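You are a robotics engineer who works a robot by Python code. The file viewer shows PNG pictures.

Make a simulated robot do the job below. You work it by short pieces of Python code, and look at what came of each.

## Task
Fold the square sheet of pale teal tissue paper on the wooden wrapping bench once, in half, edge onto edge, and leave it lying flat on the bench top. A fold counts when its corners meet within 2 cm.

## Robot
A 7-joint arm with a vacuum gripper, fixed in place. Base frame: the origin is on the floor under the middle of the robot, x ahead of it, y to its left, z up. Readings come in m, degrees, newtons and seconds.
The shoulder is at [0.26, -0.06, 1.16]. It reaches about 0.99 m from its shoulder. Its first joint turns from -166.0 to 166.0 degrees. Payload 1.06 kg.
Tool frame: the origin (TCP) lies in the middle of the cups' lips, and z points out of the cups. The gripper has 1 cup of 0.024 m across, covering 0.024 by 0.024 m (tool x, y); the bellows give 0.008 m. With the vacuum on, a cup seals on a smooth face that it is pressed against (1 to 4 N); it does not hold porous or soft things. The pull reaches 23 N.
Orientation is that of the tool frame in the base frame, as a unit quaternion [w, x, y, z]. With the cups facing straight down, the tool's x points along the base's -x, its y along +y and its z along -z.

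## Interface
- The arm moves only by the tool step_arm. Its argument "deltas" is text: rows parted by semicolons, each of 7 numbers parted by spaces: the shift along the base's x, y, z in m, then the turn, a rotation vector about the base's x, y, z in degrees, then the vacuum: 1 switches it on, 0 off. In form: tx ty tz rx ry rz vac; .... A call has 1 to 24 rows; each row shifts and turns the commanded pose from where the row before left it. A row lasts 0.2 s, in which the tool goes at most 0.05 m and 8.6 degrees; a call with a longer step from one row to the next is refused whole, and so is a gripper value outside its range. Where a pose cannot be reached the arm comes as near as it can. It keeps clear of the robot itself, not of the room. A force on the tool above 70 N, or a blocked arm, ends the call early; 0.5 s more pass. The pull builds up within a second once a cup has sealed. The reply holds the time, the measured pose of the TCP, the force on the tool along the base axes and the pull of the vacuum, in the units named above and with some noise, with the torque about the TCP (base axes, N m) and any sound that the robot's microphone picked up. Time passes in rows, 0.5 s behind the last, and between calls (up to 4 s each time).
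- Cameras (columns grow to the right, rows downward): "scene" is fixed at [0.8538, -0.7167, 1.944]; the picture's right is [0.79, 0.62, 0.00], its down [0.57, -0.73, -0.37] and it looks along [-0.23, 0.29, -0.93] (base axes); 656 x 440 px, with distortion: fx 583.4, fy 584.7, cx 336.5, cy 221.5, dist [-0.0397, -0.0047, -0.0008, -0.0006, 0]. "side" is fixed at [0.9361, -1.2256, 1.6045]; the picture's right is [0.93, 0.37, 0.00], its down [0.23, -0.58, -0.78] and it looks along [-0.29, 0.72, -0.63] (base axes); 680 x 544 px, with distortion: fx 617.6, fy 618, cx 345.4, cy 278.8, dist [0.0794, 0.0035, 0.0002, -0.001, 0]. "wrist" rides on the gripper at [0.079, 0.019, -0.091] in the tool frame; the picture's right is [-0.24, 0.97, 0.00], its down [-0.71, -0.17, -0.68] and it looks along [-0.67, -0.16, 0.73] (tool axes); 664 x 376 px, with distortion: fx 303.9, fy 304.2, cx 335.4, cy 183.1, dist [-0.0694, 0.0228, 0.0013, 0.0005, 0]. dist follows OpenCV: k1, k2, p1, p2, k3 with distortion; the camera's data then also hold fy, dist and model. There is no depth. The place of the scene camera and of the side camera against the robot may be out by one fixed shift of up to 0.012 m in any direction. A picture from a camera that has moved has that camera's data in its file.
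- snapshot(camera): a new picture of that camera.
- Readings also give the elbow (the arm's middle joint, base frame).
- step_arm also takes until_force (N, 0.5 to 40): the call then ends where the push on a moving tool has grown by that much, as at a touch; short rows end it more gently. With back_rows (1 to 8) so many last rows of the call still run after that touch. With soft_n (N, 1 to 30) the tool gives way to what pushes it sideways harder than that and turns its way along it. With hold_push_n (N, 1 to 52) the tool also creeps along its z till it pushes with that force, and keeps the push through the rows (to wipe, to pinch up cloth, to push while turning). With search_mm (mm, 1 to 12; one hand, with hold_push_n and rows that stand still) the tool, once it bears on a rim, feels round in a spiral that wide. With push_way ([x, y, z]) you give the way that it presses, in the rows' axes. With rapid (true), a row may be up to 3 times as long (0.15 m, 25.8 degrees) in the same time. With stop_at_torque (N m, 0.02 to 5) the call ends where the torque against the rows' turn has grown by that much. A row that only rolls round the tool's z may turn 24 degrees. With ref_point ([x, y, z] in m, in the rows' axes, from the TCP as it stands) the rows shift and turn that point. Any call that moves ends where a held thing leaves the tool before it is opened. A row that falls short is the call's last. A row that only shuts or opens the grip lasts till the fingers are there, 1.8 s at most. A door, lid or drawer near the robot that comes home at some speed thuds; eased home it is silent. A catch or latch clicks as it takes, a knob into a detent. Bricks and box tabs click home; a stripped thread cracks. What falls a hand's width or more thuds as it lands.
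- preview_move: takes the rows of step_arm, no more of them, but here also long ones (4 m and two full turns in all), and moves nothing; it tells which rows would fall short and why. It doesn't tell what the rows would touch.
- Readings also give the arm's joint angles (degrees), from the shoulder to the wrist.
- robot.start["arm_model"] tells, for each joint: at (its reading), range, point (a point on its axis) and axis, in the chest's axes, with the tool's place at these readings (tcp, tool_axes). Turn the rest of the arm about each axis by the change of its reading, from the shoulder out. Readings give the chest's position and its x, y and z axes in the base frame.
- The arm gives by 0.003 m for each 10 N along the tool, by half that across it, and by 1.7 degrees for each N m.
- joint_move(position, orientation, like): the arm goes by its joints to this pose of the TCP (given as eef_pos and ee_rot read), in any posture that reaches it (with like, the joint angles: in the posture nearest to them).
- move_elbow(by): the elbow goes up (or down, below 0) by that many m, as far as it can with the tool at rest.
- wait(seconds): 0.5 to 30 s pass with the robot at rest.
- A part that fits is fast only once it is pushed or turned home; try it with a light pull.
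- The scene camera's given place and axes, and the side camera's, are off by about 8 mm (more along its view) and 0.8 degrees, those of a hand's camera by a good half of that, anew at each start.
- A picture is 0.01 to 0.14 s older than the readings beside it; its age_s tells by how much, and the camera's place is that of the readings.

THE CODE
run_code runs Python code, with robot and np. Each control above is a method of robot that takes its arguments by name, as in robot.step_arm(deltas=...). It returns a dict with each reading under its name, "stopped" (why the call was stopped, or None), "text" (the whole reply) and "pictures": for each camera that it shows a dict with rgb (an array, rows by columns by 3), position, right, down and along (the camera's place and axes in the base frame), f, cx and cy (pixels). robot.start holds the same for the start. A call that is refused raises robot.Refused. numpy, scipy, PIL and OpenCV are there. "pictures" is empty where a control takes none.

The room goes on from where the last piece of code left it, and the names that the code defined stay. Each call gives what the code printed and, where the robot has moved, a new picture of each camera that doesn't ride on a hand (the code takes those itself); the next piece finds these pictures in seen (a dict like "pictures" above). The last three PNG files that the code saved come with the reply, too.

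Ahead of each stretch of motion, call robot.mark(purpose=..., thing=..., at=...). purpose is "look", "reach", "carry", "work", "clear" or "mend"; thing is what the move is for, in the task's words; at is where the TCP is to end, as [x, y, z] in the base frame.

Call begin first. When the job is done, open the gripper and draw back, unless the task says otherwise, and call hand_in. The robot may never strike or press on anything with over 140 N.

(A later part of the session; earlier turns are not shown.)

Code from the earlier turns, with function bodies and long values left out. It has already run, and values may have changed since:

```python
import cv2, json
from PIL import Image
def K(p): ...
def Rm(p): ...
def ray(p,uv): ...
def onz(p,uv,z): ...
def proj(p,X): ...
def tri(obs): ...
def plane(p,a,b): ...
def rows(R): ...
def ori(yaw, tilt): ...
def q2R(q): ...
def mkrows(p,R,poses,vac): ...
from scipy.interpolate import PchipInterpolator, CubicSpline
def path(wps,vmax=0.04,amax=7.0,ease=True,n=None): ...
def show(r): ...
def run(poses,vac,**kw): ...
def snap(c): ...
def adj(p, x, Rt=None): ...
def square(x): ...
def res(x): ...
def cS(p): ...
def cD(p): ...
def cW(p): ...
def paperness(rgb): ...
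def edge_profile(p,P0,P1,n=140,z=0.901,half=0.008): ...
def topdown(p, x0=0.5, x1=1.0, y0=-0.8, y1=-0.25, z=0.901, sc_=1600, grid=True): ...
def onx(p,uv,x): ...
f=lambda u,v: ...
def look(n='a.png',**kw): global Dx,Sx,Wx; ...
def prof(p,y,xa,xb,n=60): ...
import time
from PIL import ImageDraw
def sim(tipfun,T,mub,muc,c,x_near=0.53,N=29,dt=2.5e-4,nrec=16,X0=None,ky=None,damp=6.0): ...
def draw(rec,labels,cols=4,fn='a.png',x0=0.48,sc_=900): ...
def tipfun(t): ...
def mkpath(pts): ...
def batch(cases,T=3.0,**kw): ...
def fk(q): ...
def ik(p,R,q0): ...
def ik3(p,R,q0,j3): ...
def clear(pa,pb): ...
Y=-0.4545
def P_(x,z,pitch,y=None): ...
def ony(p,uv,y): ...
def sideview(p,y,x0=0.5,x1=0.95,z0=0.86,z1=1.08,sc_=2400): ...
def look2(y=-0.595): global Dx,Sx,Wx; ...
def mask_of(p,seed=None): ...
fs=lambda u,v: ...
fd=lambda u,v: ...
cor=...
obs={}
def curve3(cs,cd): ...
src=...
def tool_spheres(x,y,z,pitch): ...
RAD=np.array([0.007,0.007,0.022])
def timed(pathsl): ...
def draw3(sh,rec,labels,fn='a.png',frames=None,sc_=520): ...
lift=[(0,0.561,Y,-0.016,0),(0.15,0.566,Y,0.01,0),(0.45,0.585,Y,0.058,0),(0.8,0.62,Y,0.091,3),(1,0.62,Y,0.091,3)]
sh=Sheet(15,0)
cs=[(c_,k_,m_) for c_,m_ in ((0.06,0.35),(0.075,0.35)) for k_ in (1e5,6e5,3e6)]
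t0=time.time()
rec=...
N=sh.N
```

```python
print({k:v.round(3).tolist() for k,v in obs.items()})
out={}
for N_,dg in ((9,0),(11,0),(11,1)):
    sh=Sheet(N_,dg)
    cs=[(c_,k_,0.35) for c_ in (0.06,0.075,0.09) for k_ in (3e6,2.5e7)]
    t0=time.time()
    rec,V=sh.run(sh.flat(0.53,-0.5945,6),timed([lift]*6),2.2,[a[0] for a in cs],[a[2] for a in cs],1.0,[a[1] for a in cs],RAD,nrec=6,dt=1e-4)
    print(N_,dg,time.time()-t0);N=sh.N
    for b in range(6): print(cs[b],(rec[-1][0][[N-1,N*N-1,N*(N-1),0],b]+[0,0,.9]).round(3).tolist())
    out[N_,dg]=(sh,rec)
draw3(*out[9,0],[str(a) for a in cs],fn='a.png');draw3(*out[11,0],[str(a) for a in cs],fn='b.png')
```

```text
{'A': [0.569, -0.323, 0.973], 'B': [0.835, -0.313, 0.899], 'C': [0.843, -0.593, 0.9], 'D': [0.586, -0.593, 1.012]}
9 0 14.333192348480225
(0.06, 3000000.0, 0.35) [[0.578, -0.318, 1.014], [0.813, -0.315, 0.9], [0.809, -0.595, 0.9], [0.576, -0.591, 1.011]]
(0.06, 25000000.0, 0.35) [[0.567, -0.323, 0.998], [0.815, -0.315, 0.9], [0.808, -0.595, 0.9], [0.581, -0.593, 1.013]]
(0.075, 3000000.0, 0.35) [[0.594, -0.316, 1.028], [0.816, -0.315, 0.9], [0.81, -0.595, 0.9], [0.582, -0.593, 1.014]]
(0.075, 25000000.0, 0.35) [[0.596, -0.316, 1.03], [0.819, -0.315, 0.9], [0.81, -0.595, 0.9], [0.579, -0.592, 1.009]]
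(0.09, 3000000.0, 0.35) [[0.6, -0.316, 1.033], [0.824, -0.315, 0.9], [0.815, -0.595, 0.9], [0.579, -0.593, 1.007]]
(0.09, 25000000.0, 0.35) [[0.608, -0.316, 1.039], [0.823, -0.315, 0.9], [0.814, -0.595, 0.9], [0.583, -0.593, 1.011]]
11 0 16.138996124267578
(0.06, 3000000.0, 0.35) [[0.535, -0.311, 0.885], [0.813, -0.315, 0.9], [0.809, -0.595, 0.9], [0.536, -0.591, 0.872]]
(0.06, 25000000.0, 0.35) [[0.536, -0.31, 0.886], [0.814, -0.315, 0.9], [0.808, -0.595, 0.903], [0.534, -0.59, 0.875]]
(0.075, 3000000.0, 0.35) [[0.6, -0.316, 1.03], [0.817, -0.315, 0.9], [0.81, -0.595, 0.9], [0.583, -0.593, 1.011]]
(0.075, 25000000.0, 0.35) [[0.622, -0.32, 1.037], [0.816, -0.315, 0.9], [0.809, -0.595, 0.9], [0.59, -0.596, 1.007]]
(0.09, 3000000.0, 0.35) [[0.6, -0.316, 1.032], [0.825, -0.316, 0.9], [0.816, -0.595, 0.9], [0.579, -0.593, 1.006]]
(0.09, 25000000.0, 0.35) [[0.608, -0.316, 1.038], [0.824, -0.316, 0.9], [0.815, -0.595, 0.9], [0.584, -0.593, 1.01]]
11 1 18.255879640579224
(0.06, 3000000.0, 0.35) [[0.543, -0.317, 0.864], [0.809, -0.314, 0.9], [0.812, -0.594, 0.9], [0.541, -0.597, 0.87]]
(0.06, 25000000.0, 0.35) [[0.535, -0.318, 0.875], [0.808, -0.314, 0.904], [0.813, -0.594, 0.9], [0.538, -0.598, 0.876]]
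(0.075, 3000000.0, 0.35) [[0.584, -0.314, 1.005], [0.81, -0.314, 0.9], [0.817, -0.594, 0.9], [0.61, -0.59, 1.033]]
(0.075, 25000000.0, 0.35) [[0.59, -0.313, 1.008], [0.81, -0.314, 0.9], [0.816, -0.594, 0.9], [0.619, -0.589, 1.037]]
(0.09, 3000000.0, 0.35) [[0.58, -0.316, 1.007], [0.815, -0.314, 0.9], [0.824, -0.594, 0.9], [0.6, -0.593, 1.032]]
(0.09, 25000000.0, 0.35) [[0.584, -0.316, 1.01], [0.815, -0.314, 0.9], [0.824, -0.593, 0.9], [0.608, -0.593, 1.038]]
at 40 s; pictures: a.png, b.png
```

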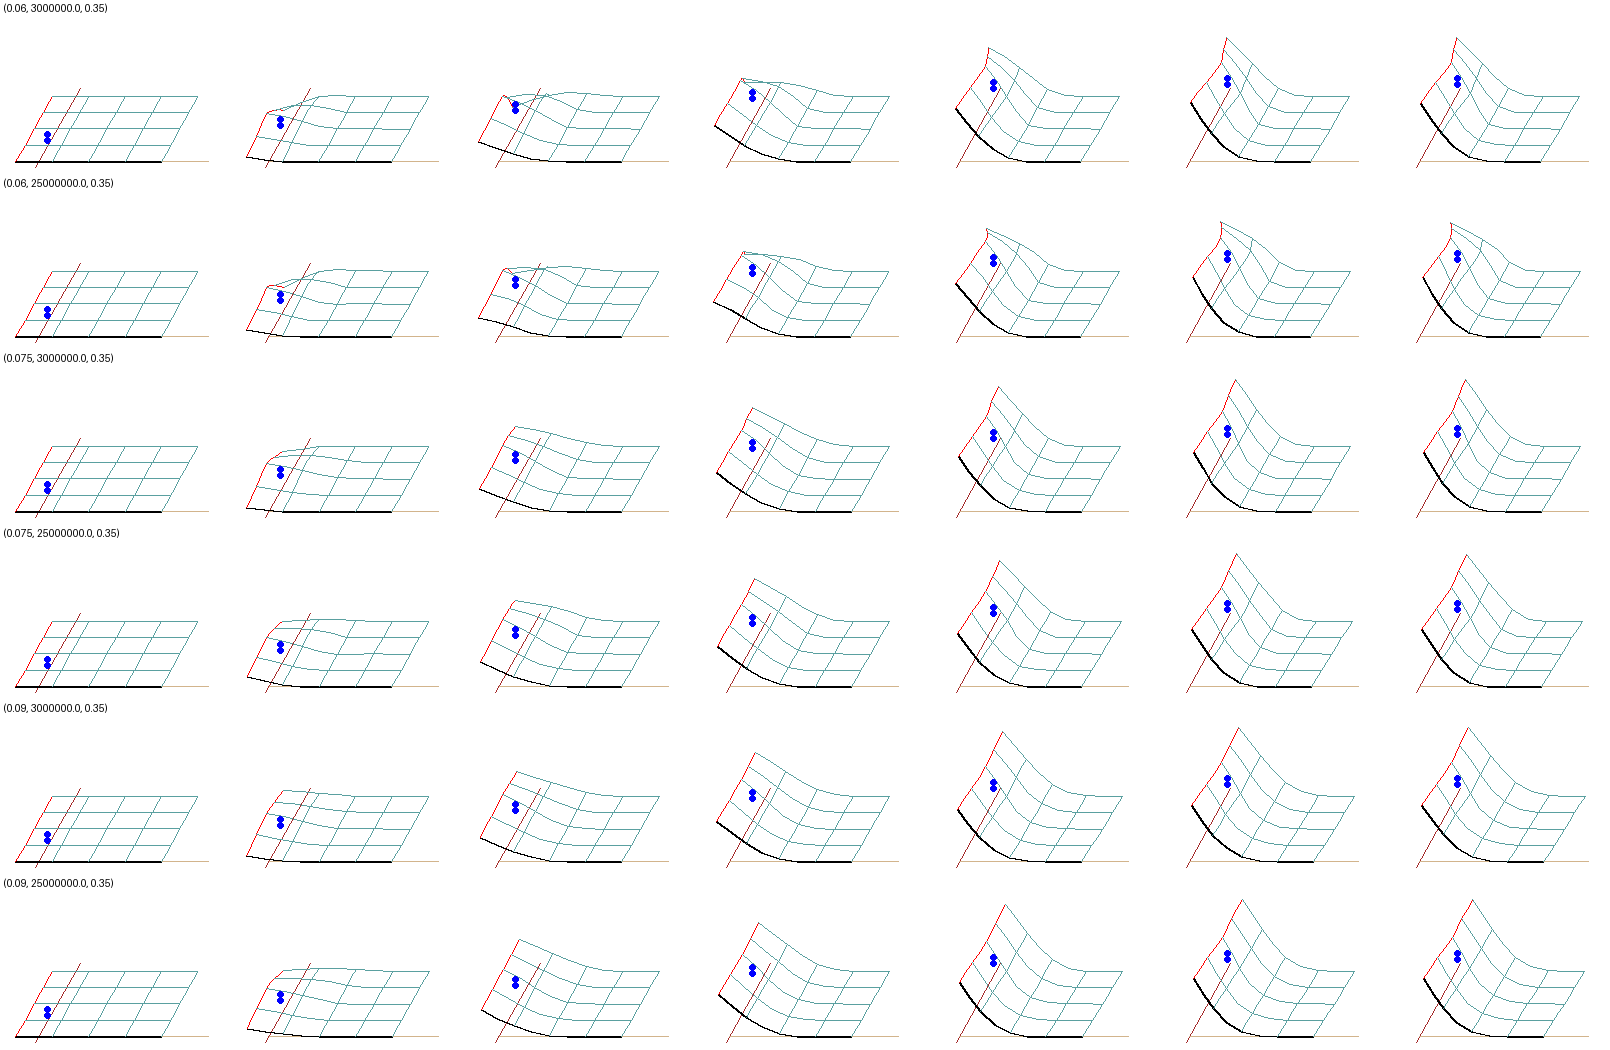

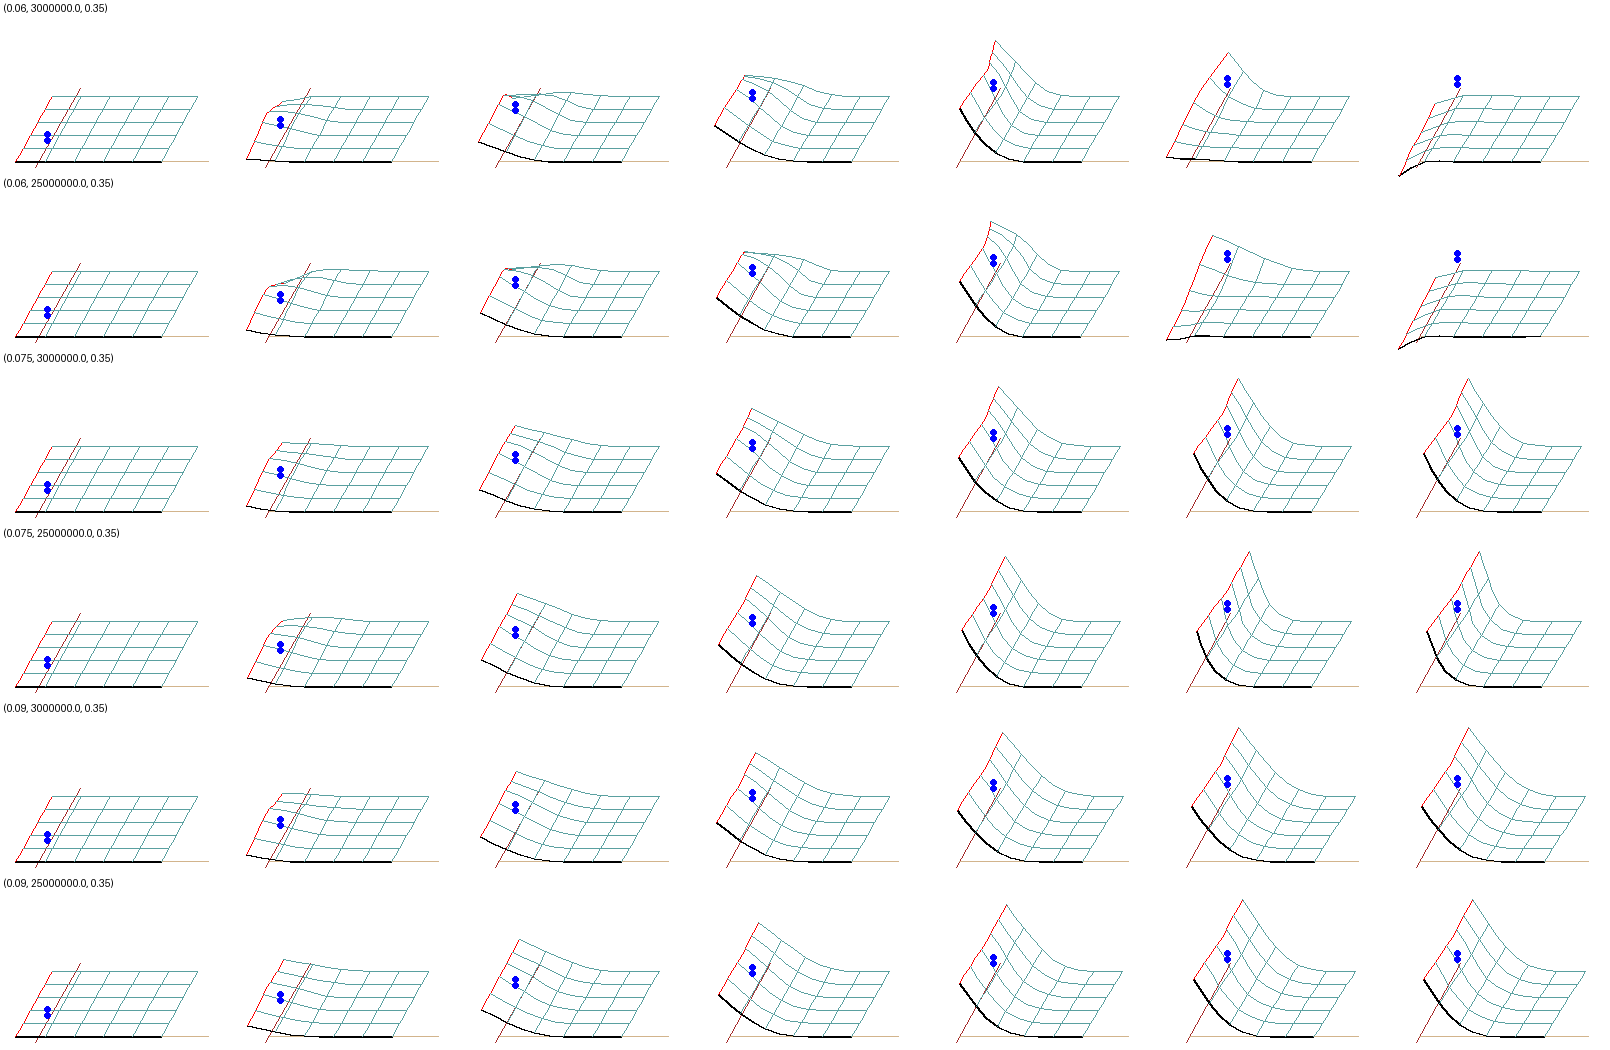

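```python
sh=Sheet(11,1);N=11
cs=[(c_,3e6,m_) for c_ in (0.10,0.12,0.14) for m_ in (0.15,0.35)]
rec,V=sh.run(sh.flat(0.53,-0.5945,6),timed([lift]*6),2.2,[a[0] for a in cs],[a[2] for a in cs],1.0,[a[1] for a in cs],RAD,nrec=6,dt=2e-4)
for b in range(6): print(cs[b],(rec[-1][0][[N-1,N*N-1,N*(N-1),0],b]+[0,0,.9]).round(3).tolist(),(rec[-1][0][[5*N+10,5*N+5,5*N],b,2]).round(3))
draw3(sh,rec,[str(a) for a in cs],fn='a.png')
# subpixel outline of the sheet's edges in the side picture
def stackshots(c,n=4): 
    ps=[snap(c) for _ in range(n)];p=dict(ps[-1]);p['rgb']=np.mean([a['rgb'].astype(np.float32) for a in ps],0).round().astype(np.uint8);return p
Dm=cD(stackshots('side'));Sm=cS(stackshots('scene'));Wm=cW(stackshots('wrist'))
def outline(p,a,b,half=14,n=120):
    a=np.array(a);b=np.array(b);t=(b-a)/np.linalg.norm(b-a);nn=np.array([-t[1],t[0]]);img=p['rgb'][:,:,2].astype(np.float32);o=[]
    for s in np.linspace(0.02,0.98,n):
        d=np.arange(-half,half,0.1);uv=(a+s*(b-a)+d[:,None]*nn).astype(np.float32)
        v=cv2.remap(img,uv[None,:,0],uv[None,:,1],cv2.INTER_CUBIC)[0];g=np.abs(np.gradient(v));k=g.argmax();lo,hi=max(k-18,0),k+19
        o.append((s,(g[lo:hi]**2*d[lo:hi]).sum()/(g[lo:hi]**2).sum()))
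    return np.array(o)
canvas=np.full((1000,1200,3),255,np.uint8)
for k,(e,nm) in enumerate((('AB','left'),('DC','right'),('AD','near'))):
    o=outline(Dm,cor[e[0]][1],cor[e[1]][1])
    for s,d in o: cv2.circle(canvas,(int(40+s*1120),int(k*300+120+d*18)),2,(0,0,0),-1)
    cv2.putText(canvas,nm,(5,k*300+30),0,0.6,(255,0,0),1)
Image.fromarray(canvas).save('b.png')
g=Dm['rgb'][200:400,270:490].astype(float).mean(2);g=np.clip((g-135)*4,0,255).astype(np.uint8)
g2=Sm['rgb'][160:390,235:460].astype(float).mean(2);g2=np.clip((g2-135)*4,0,255).astype(np.uint8)
Image.fromarray(np.hstack([cv2.resize(g,(880,800),interpolation=cv2.INTER_CUBIC),cv2.resize(g2,(783,800),interpolation=cv2.INTER_CUBIC)])).save('c.png')
```

```text
(0.1, 3000000.0, 0.15) [[0.584, -0.315, 1.001], [0.83, -0.314, 0.9], [0.836, -0.594, 0.9], [0.598, -0.593, 1.023]] [0.013 0.02  0.029]
(0.1, 3000000.0, 0.35) [[0.58, -0.316, 1.005], [0.821, -0.314, 0.9], [0.829, -0.594, 0.9], [0.598, -0.594, 1.03]] [0.012 0.02  0.029]
(0.12, 3000000.0, 0.15) [[0.583, -0.316, 1.002], [0.833, -0.314, 0.9], [0.839, -0.595, 0.9], [0.596, -0.594, 1.025]] [0.02  0.03  0.038]
(0.12, 3000000.0, 0.35) [[0.582, -0.316, 1.003], [0.829, -0.314, 0.9], [0.836, -0.594, 0.9], [0.597, -0.594, 1.028]] [0.018 0.027 0.036]
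(0.14, 3000000.0, 0.15) [[0.585, -0.315, 1.003], [0.84, -0.315, 0.9], [0.843, -0.595, 0.899], [0.593, -0.594, 1.019]] [0.03  0.039 0.043]
(0.14, 3000000.0, 0.35) [[0.584, -0.315, 1.004], [0.838, -0.315, 0.9], [0.842, -0.595, 0.899], [0.594, -0.594, 1.022]] [0.028 0.037 0.042]
at 40 s; pictures: a.png, b.png, c.png
```

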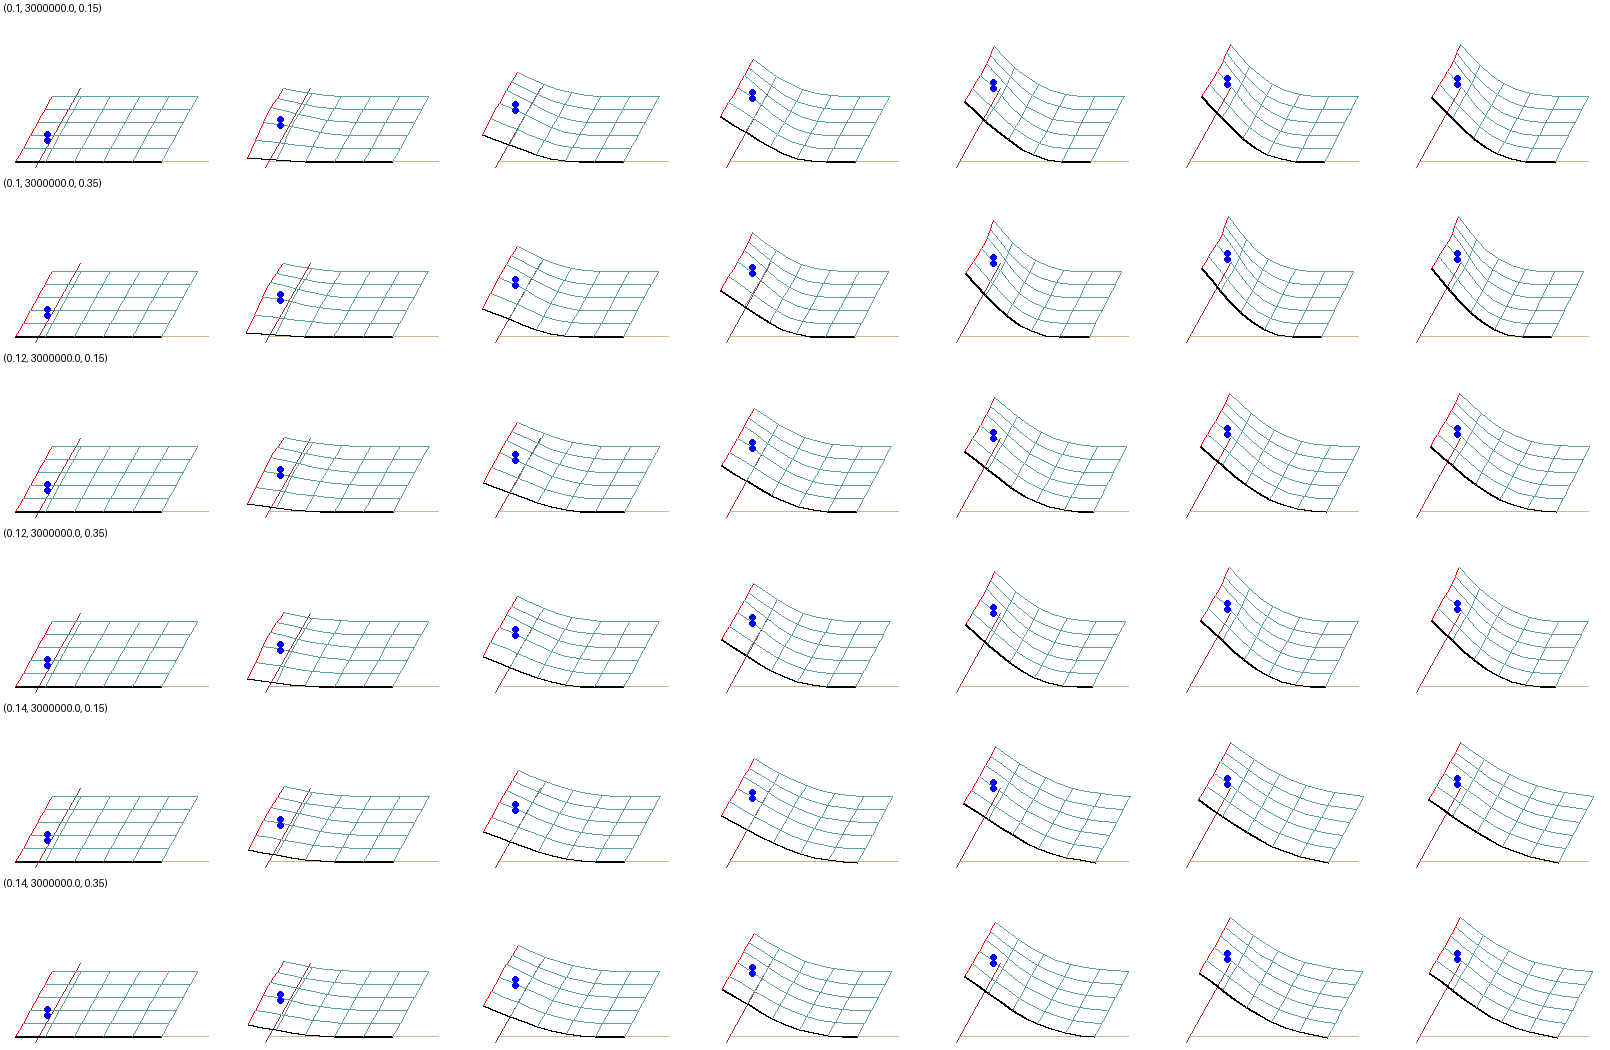

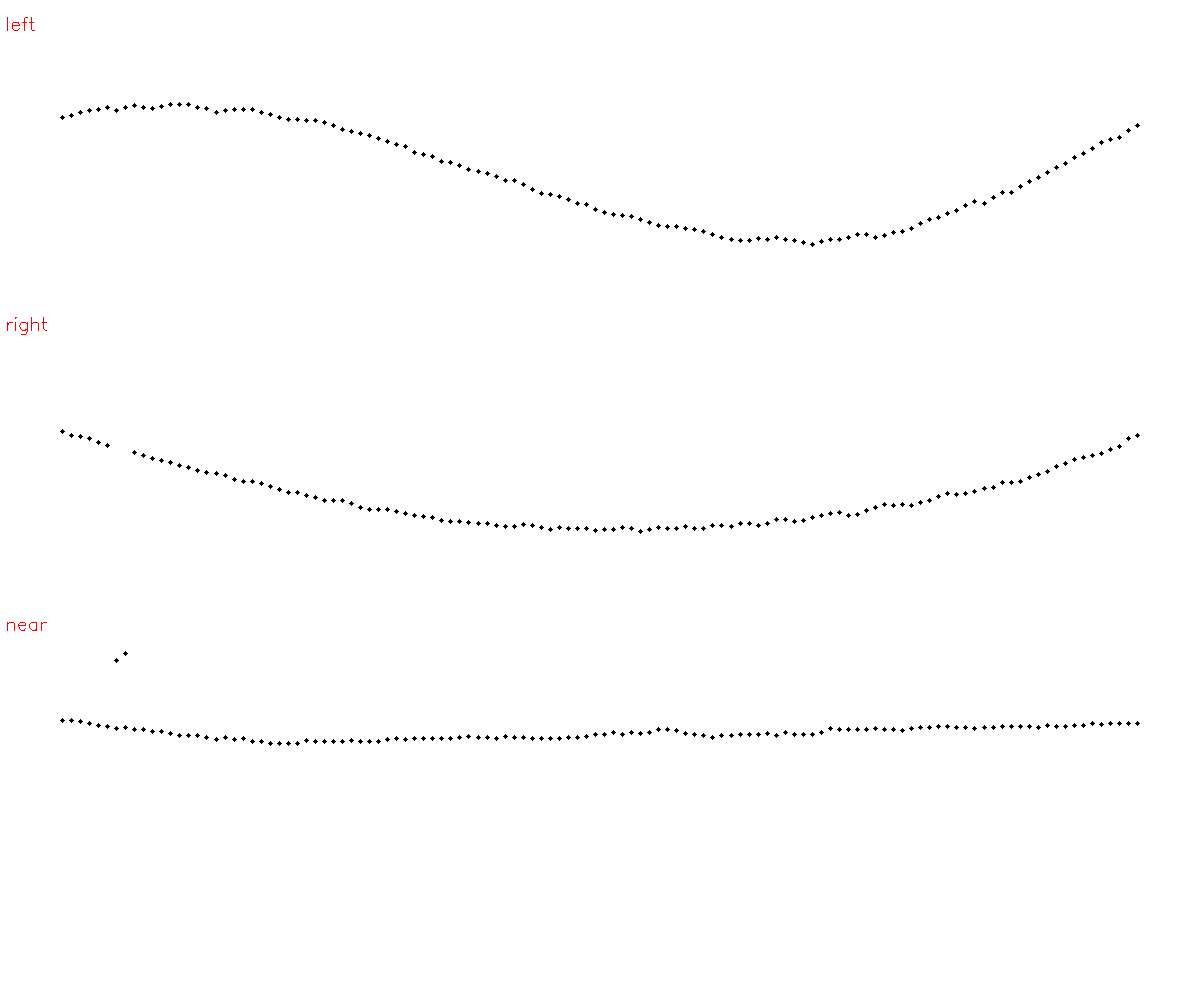

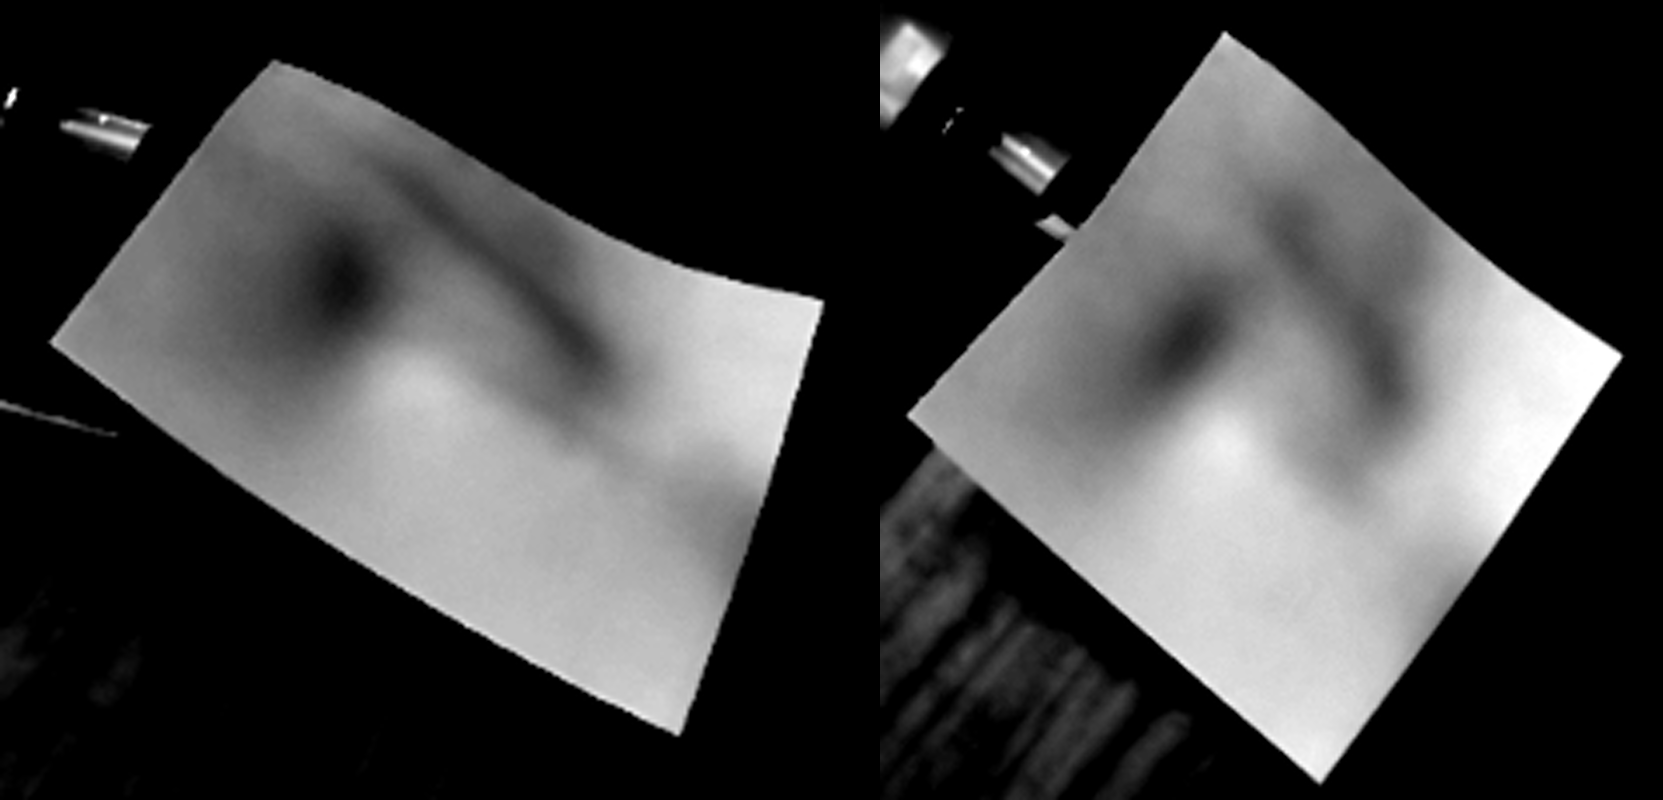

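```python
im=np.rot90(Wm['rgb'])
f=np.clip((im.astype(float)/255)**0.6*330-40,0,255).astype(np.uint8)
Image.fromarray(f[170:460,0:376]).resize((1504,1160),Image.BICUBIC).save('a.png')
g=cv2.GaussianBlur(im.astype(np.float32).mean(2),(0,0),0.6)
pts=[]
for u in range(2,230,2):
    v0=np.interp(u,[0,100,200,233],[338,273,212,205]);lo=int(v0-9);col=g[lo:lo+18,u];gr=-np.gradient(col);k=gr.argmax();a,b=max(k-2,0),k+3
    wv=np.maximum(gr[a:b],0)**2;pts.append((u,lo+(wv*np.arange(len(col))[a:b]).sum()/wv.sum()))
pts=np.array(pts);uv=np.c_[663-pts[:,1],pts[:,0]]
X=onx(Wm,uv,0.598);yy,zz=X[:,1],X[:,2]
canvas=np.full((700,1200,3),255,np.uint8);pf=np.polyfit(yy,zz,1)
for y_,z_ in zip(yy,zz-np.polyval(pf,yy)): cv2.circle(canvas,(int((-y_-0.385)*13000),int(350-z_*150000)),2,(0,0,0),-1)
for y_ in np.arange(0.39,0.48,0.01): cv2.line(canvas,(int((y_-0.385)*13000),0),(int((y_-0.385)*13000),700),(200,200,255),1)
Image.fromarray(canvas).save('b.png')
```

```text
at 40 s; pictures: a.png, b.png
```

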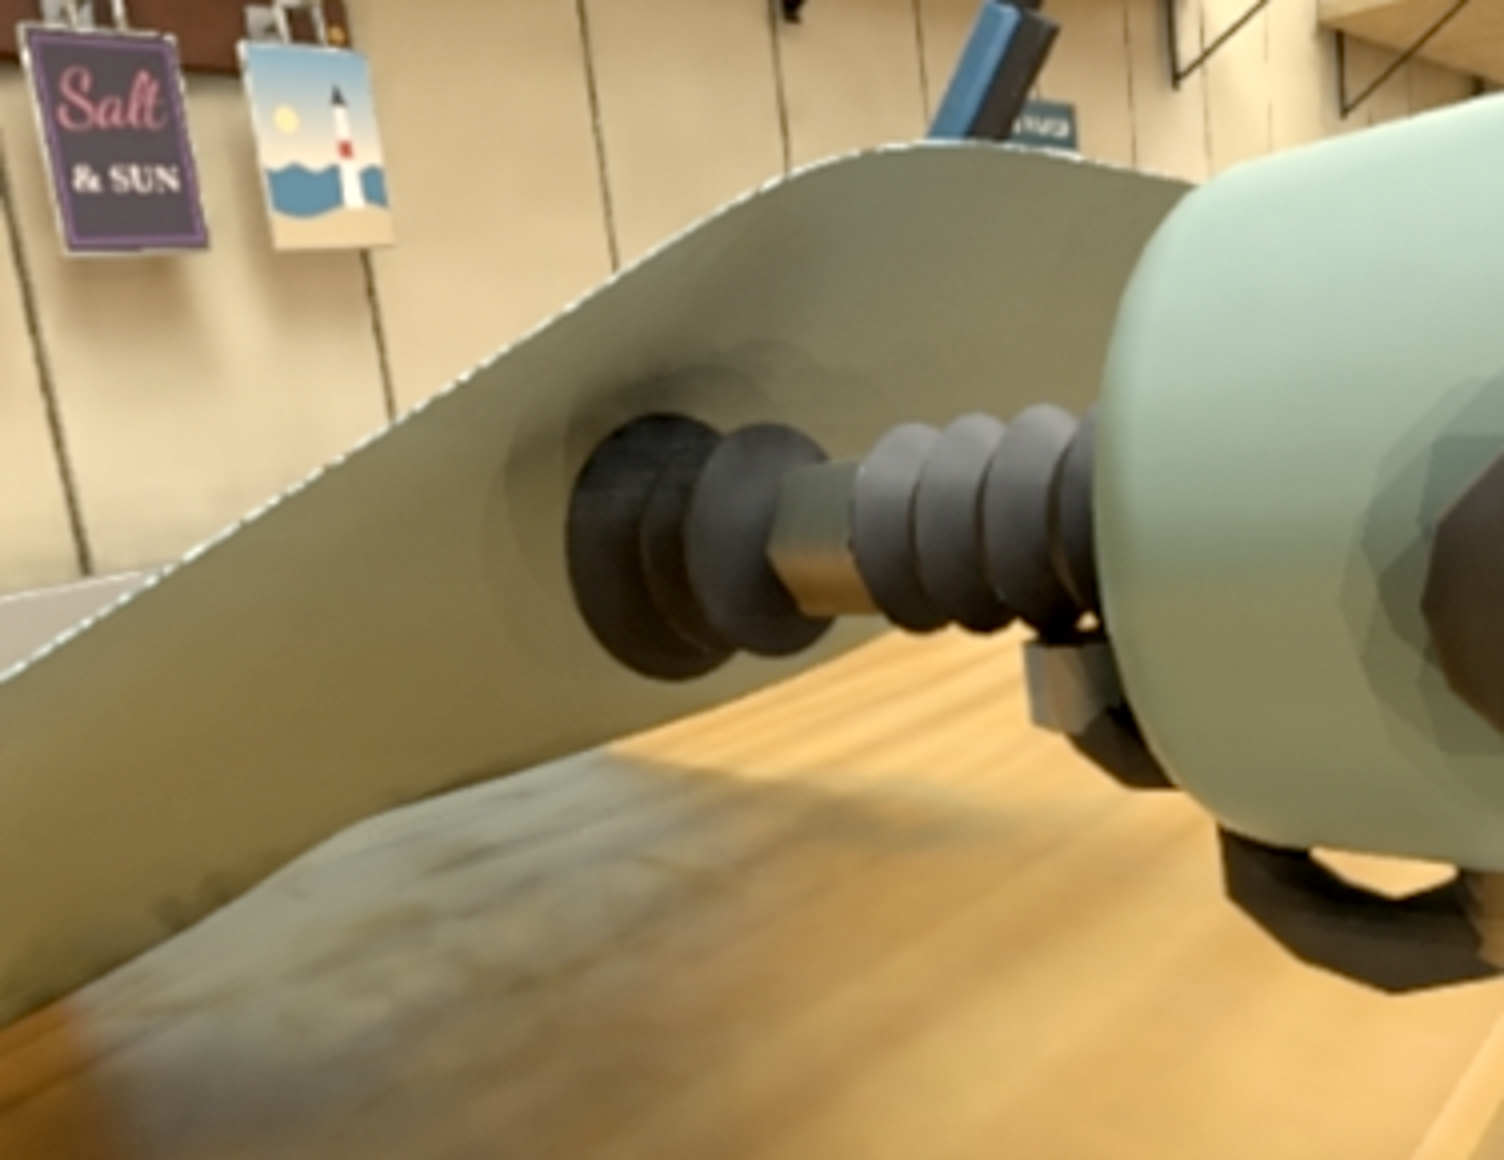

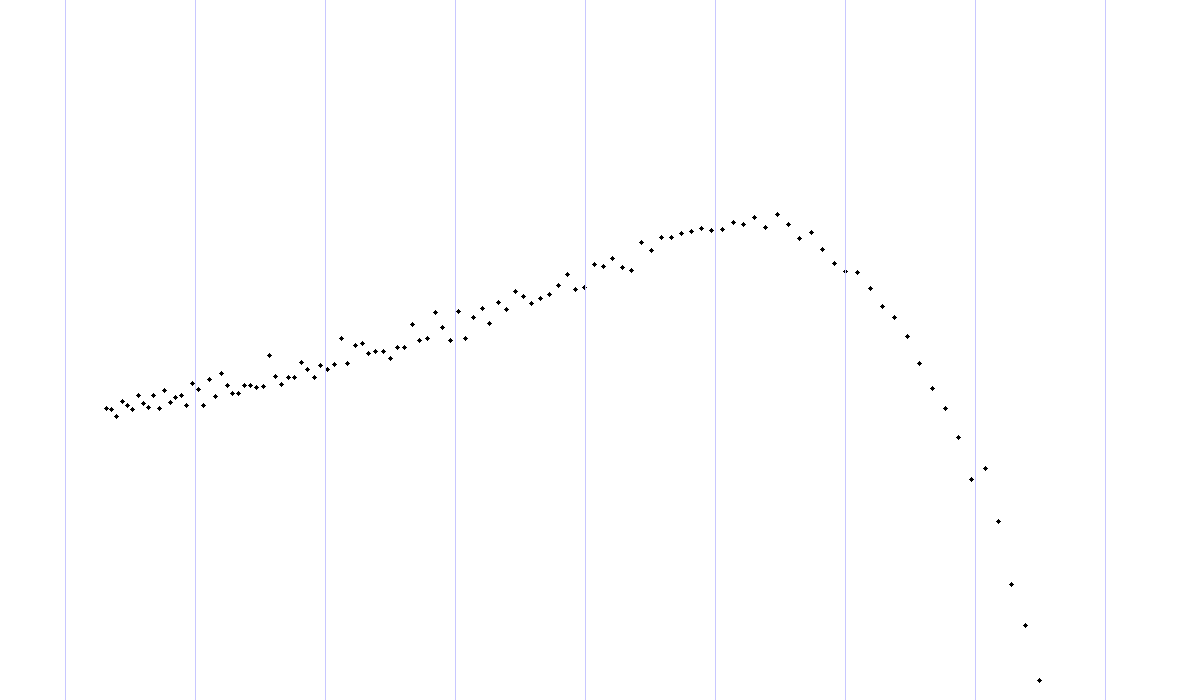

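```python
src2='''
from scipy.linalg import solveh_banded
class Imp(Sheet):
    def prep(s):
        N=s.N;n=3*N*N;s.n=n;s.bw=3*(2*N+2)
        K=s.K.tocoo();s.Kb=np.zeros((s.bw+1,n))
        for a in range(3):
            m=K.row>=K.col;np.add.at(s.Kb,(3*(K.row[m]-K.col[m]),3*K.col[m]+a),K.data[m])
        dof=(3*s.E[:,:,None]+np.arange(3)).reshape(-1,6);I,J=np.tril_indices(6);s.eI,s.eJ=I,J
        s.eidx=((dof[:,I]-dof[:,J])*n+dof[:,J]).ravel()
        s.H=np.array(s.H);return s
    def closest(s,X,c):
        k=np.argsort(((X[s.T].mean(1)-c)**2).sum(1))[:10];T=s.T[k];a,b,d=X[T[:,0]],X[T[:,1]],X[T[:,2]]
        e1,e2,w=b-a,d-a,c-a;A,B,C=(e1*e1).sum(1),(e1*e2).sum(1),(e2*e2).sum(1);p,q=(e1*w).sum(1),(e2*w).sum(1);de=A*C-B*B
        u,v=(C*p-B*q)/de,(A*q-B*p)/de;ins=(u>=0)&(v>=0)&(u+v<=1)
        t1=np.clip(p/A,0,1);t2=np.clip(q/C,0,1);e3=d-b;t3=np.clip(((c-b)*e3).sum(1)/(e3*e3).sum(1),0,1);z=0*u
        Wt=np.array([[1-u-v,u,v],[1-t1,t1,z],[1-t2,z,t2],[z,1-t3,t3]]).transpose(0,2,1)
        Pn=np.einsum('ktv,tvx->ktx',Wt,X[T]);ds=((Pn-c)**2).sum(2);ds[0,~ins]=9
        i,j=np.unravel_index(ds.argmin(),ds.shape);return T[j],Wt[i,j],Pn[i,j]
    def go(s,X,spheres,T,c,mub,muc,ke,rad,damp=2.0,dt=3e-3,nrec=6,V=None,wall=None,beta=0.003):
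        X=X.copy();V=np.zeros_like(X) if V is None else V.copy();g=9.81;n=s.n;nv=len(X);kb=c**3*g/s.h**2
        kn=2e5;kc=2e6;ns=int(round(T/dt));rec=[];Cp=None;lam=np.zeros(len(s.E));nb=np.full(nv,g);fc=np.zeros(len(rad));uv=np.zeros((len(rad),2))
        for it in range(ns+1):
            C=spheres(it/ns).reshape(-1,3);Vc=(C-Cp)/dt if Cp is not None else 0*C;Cp=C
            Ed=s.D@X;l=np.linalg.norm(Ed,axis=1);t=Ed/l[:,None];ev=s.D@V
            cur=0.5*dt*dt*((ev*ev).sum(1)-(ev*t).sum(1)**2)/l
            Jm=np.c_[-t,t];H0=np.bincount(s.eidx,(Jm[:,s.eI]*Jm[:,s.eJ]).ravel(),(s.bw+1)*n).reshape(-1,n)*(ke*dt*dt*3)+s.Kb*(kb*dt*(dt+beta))
            H0[0]+=1+damp*dt
            r0=V+dt*(-(s.Dt@(t*(ke*(l-s.l0+cur))[:,None]))-kb*(s.K@X)+[0,0,-g])
            cs_=[(m,)+s.closest(X,C[m]) for m in range(len(rad)) if ((X-C[m])**2).sum(1).min()<(rad[m]+s.h)**2]
            onb=(X[:,0]>0.575)&(X[:,2]>-0.006);Vn=V
            for sub in range(2):
                H=H0.copy();r=r0.copy();act=onb&(X[:,2]+dt*Vn[:,2]<1e-6)
                H[0,2::3]+=act*kn*dt*dt;r[:,2]-=act*kn*dt*X[:,2]
                cf=mub*nb*act/np.maximum(np.linalg.norm(Vn[:,:2],axis=1),5e-4)*dt;H[0,0::3]+=cf;H[0,1::3]+=cf
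                if wall is not None:
                    aw=X[:,0]+dt*Vn[:,0]>wall;H[0,0::3]+=aw*kn*dt*dt*5;r[:,0]-=aw*kn*dt*5*(X[:,0]-wall)
                info=[]
                for m,I,Wt,p in cs_:
                    d=p-C[m];ad=np.linalg.norm(d)+1e-9;nn=d/ad;vr=Wt@Vn[I]-Vc[m];uv[m]=Wt@s.U[I,:2]
                    if ad+dt*(vr@nn)>rad[m]+2e-5: fc[m]=0;continue
                    vt=vr-nn*(vr@nn);cf=muc*fc[m]/max(np.linalg.norm(vt),5e-4)*dt
                    M3=kc*dt*dt*np.outer(nn,nn)+cf*(np.eye(3)-np.outer(nn,nn));f=kc*dt*(rad[m]-ad)*nn+M3@Vc[m]
                    r[I]+=Wt[:,None]*f;dof=(3*I[:,None]+np.arange(3)).ravel();M9=np.kron(np.outer(Wt,Wt),M3)
                    a,b=np.nonzero(dof[:,None]>=dof[None]);H[dof[a]-dof[b],dof[b]]+=M9[a,b];info.append((m,I,Wt,nn,ad))
                Vn=solveh_banded(H,r.ravel(),lower=True,check_finite=False,overwrite_ab=True).reshape(-1,3)
                nb=np.maximum(-kn*(X[:,2]+dt*Vn[:,2]),0)*onb
                for m,I,Wt,nn,ad in info: fc[m]=max(kc*(rad[m]-ad-dt*(Wt@Vn[I]-Vc[m])@nn),0)
            V=Vn;X=X+dt*V
            if it%(ns//nrec)==0: rec.append((X[:,None].copy(),C[None].copy(),uv[None].copy(),fc[None]/g/nv))
        return rec,X,V
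'''
exec(src2)
def draw4(runs,labels,fn='a.png',sc_=520):
    nf=max(len(r_) for _,r_ in runs);Wd,H=230,175
    im=Image.new('RGB',(Wd*nf,H*len(runs)),'white');dr=ImageDraw.Draw(im)
    for b,(sh,rec) in enumerate(runs):
        N=sh.N
        for k,fr in enumerate(rec):
            X=fr[0][:,0];C=fr[1][0]
            f=lambda P:(k*Wd+10+(P[0]-0.52+0.25*(P[1]+0.6))*sc_,b*H+H-12-(P[2]+0.45*(P[1]+0.6))*sc_)
            dr.line([f([0.575,-0.62,0]),f([0.575,-0.28,0])],fill='brown');dr.line([f([0.575,-0.595,0]),f([0.9,-0.595,0])],fill='tan')
            G=X.reshape(N,N,3)
            if not np.isfinite(G).all(): continue
            for i in range(0,N,1 if N<14 else 2):
                dr.line([f(p) for p in G[:,i]],fill='black' if i==0 else (110,175,175),width=2 if i==0 else 1);dr.line([f(p) for p in G[i]],fill='red' if i==0 else (110,175,175))
            for c_ in C[:2]: x,y=f(c_);dr.ellipse([x-3,y-3,x+3,y+3],fill='blue')
        dr.text((3,b*H+2),labels[b],fill='black')
    im.save(fn)
runs=[];labs=[];t0=time.time()
for N_,dg,c_,ke in ((9,1,0.04,1e9),(9,1,0.06,1e9),(11,1,0.04,1e9),(11,1,0.06,1e9),(11,0,0.06,1e9),(15,1,0.06,1e9)):
    sh=Imp(N_,dg).prep();N=N_
    rec,X,V=sh.go(sh.flat(0.53,-0.5945,1)[:,0],timed([lift]),2.4,c_,0.35,1.0,ke,RAD)
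    runs.append((sh,rec));labs.append(str((N_,dg,c_,ke)))
    print(labs[-1],round(time.time()-t0),(X[[N-1,N*N-1,N*(N-1),0]]+[0,0,.9]).round(3).tolist())
draw4(runs,labs)
```

```text
(9, 1, 0.04, 1000000000.0) 2 [[0.554, -0.328, 0.991], [0.806, -0.315, 0.9], [0.809, -0.595, 0.9], [0.565, -0.586, 0.999]]
(9, 1, 0.06, 1000000000.0) 5 [[0.58, -0.317, 1.005], [0.832, -0.315, 0.9], [0.829, -0.595, 0.9], [0.579, -0.592, 1.001]]
(11, 1, 0.04, 1000000000.0) 9 [[0.555, -0.329, 0.991], [0.811, -0.314, 0.9], [0.808, -0.594, 0.9], [0.587, -0.593, 1.013]]
(11, 1, 0.06, 1000000000.0) 12 [[0.592, -0.314, 1.017], [0.809, -0.314, 0.9], [0.811, -0.594, 0.9], [0.597, -0.592, 1.025]]
(11, 0, 0.06, 1000000000.0) 14 [[0.597, -0.317, 1.025], [0.811, -0.315, 0.9], [0.809, -0.595, 0.9], [0.592, -0.595, 1.017]]
(15, 1, 0.06, 1000000000.0) 19 [[0.587, -0.311, 1.002], [0.809, -0.314, 0.9], [0.813, -0.594, 0.9], [0.617, -0.586, 1.034]]
at 40 s; pictures: a.png
```

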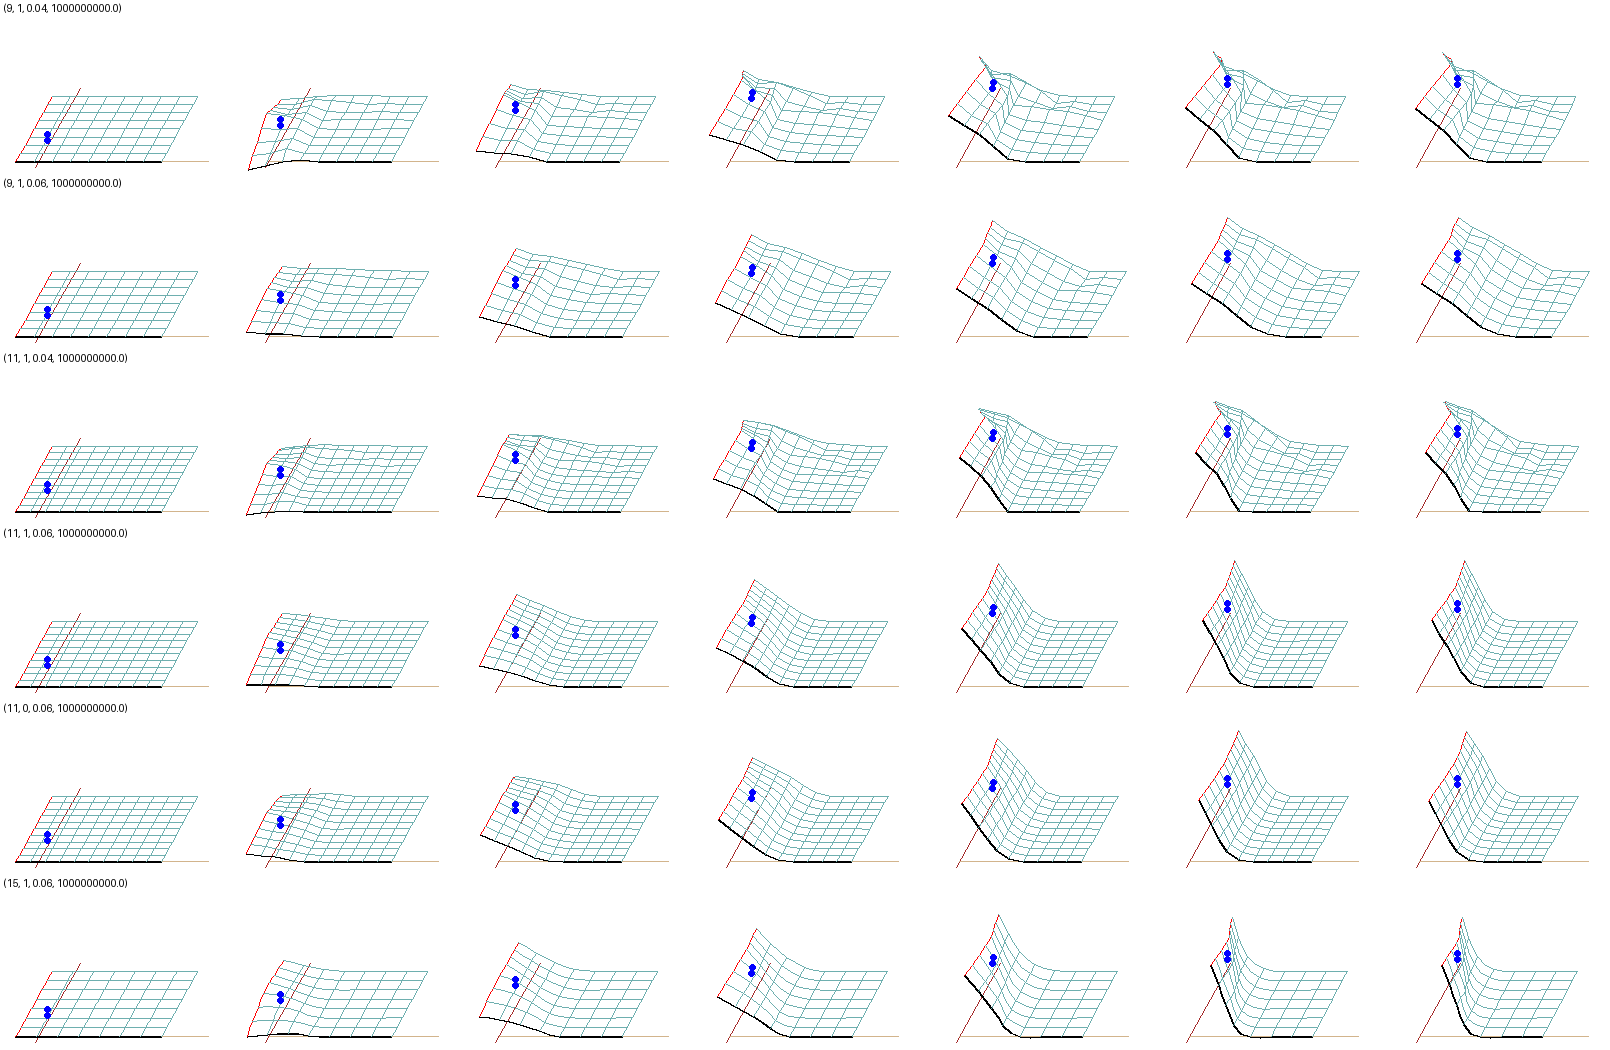

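```python
O=np.array([obs[k] for k in 'ABCD'])-[0,0,0.9]
def score(sh,X):
    N=sh.N;G=X.reshape(N,N,3)
    e=np.r_[(X[[N-1,N*N-1,N*(N-1),0]]-O).ravel()]
    zl=np.interp([0.612,0.666,0.722,0.771],G[:,N-1,0],G[:,N-1,2])-[0.064,0.044,0.019,0.005]
    zr=np.interp([0.641,0.705,0.775],G[:,0,0],G[:,0,2])-[0.078,0.044,0.017]
    return np.sqrt((np.r_[e,zl,zr]**2).mean())*1000
ens={};t0=time.time();SH={}
for N_ in (9,11):
  for dg in (0,1,2):
    SH[N_,dg]=sh=Imp(N_,dg).prep()
    for c_ in (0.05,0.065,0.08):
      for ke in (1e9,1e10):
        rec,X,V=sh.go(sh.flat(0.53,-0.5945,1)[:,0],timed([lift]),2.2,c_,0.3,1.0,ke,RAD,dt=4e-3)
        ens[N_,dg,c_,ke,0.3]=(score(sh,X),rec,X)
print(time.time()-t0)
ks=sorted(ens,key=lambda k:ens[k][0])
for k in ks: print(k,round(ens[k][0],1))
draw4([(SH[k[:2]],ens[k][1]) for k in ks[:6]],[str(k) for k in ks[:6]])
```

```text
76.90189743041992
(9, 1, 0.065, 10000000000.0, 0.3) 9.5
(9, 0, 0.065, 10000000000.0, 0.3) 10.2
(9, 0, 0.08, 10000000000.0, 0.3) 10.9
(9, 1, 0.05, 10000000000.0, 0.3) 11.6
(9, 0, 0.05, 10000000000.0, 0.3) 11.7
(9, 2, 0.08, 10000000000.0, 0.3) 12.3
(9, 1, 0.08, 10000000000.0, 0.3) 12.3
(9, 1, 0.05, 1000000000.0, 0.3) 12.5
(11, 1, 0.05, 10000000000.0, 0.3) 13.4
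(9, 1, 0.08, 1000000000.0, 0.3) 14.1
(9, 0, 0.065, 1000000000.0, 0.3) 14.9
(9, 0, 0.05, 1000000000.0, 0.3) 15.0
(11, 1, 0.08, 10000000000.0, 0.3) 15.2
(9, 2, 0.08, 1000000000.0, 0.3) 16.1
(11, 1, 0.05, 1000000000.0, 0.3) 16.1
(11, 2, 0.08, 1000000000.0, 0.3) 16.4
(9, 1, 0.065, 1000000000.0, 0.3) 16.5
(11, 0, 0.05, 10000000000.0, 0.3) 18.0
(9, 2, 0.065, 10000000000.0, 0.3) 18.4
(11, 1, 0.065, 10000000000.0, 0.3) 19.6
(11, 2, 0.08, 10000000000.0, 0.3) 19.8
(9, 0, 0.08, 1000000000.0, 0.3) 20.1
(11, 1, 0.08, 1000000000.0, 0.3) 20.1
(9, 2, 0.065, 1000000000.0, 0.3) 20.2
(11, 0, 0.08, 10000000000.0, 0.3) 20.6
(11, 1, 0.065, 1000000000.0, 0.3) 20.9
(9, 2, 0.05, 10000000000.0, 0.3) 21.2
(9, 2, 0.05, 1000000000.0, 0.3) 21.5
(11, 2, 0.05, 1000000000.0, 0.3) 21.8
(11, 0, 0.05, 1000000000.0, 0.3) 21.9
(11, 0, 0.065, 10000000000.0, 0.3) 22.1
(11, 2, 0.065, 1000000000.0, 0.3) 22.8
(11, 2, 0.065, 10000000000.0, 0.3) 22.9
(11, 2, 0.05, 10000000000.0, 0.3) 24.9
(11, 0, 0.065, 1000000000.0, 0.3) 26.5
(11, 0, 0.08, 1000000000.0, 0.3) 31.6
at 40 s; pictures: a.png
```

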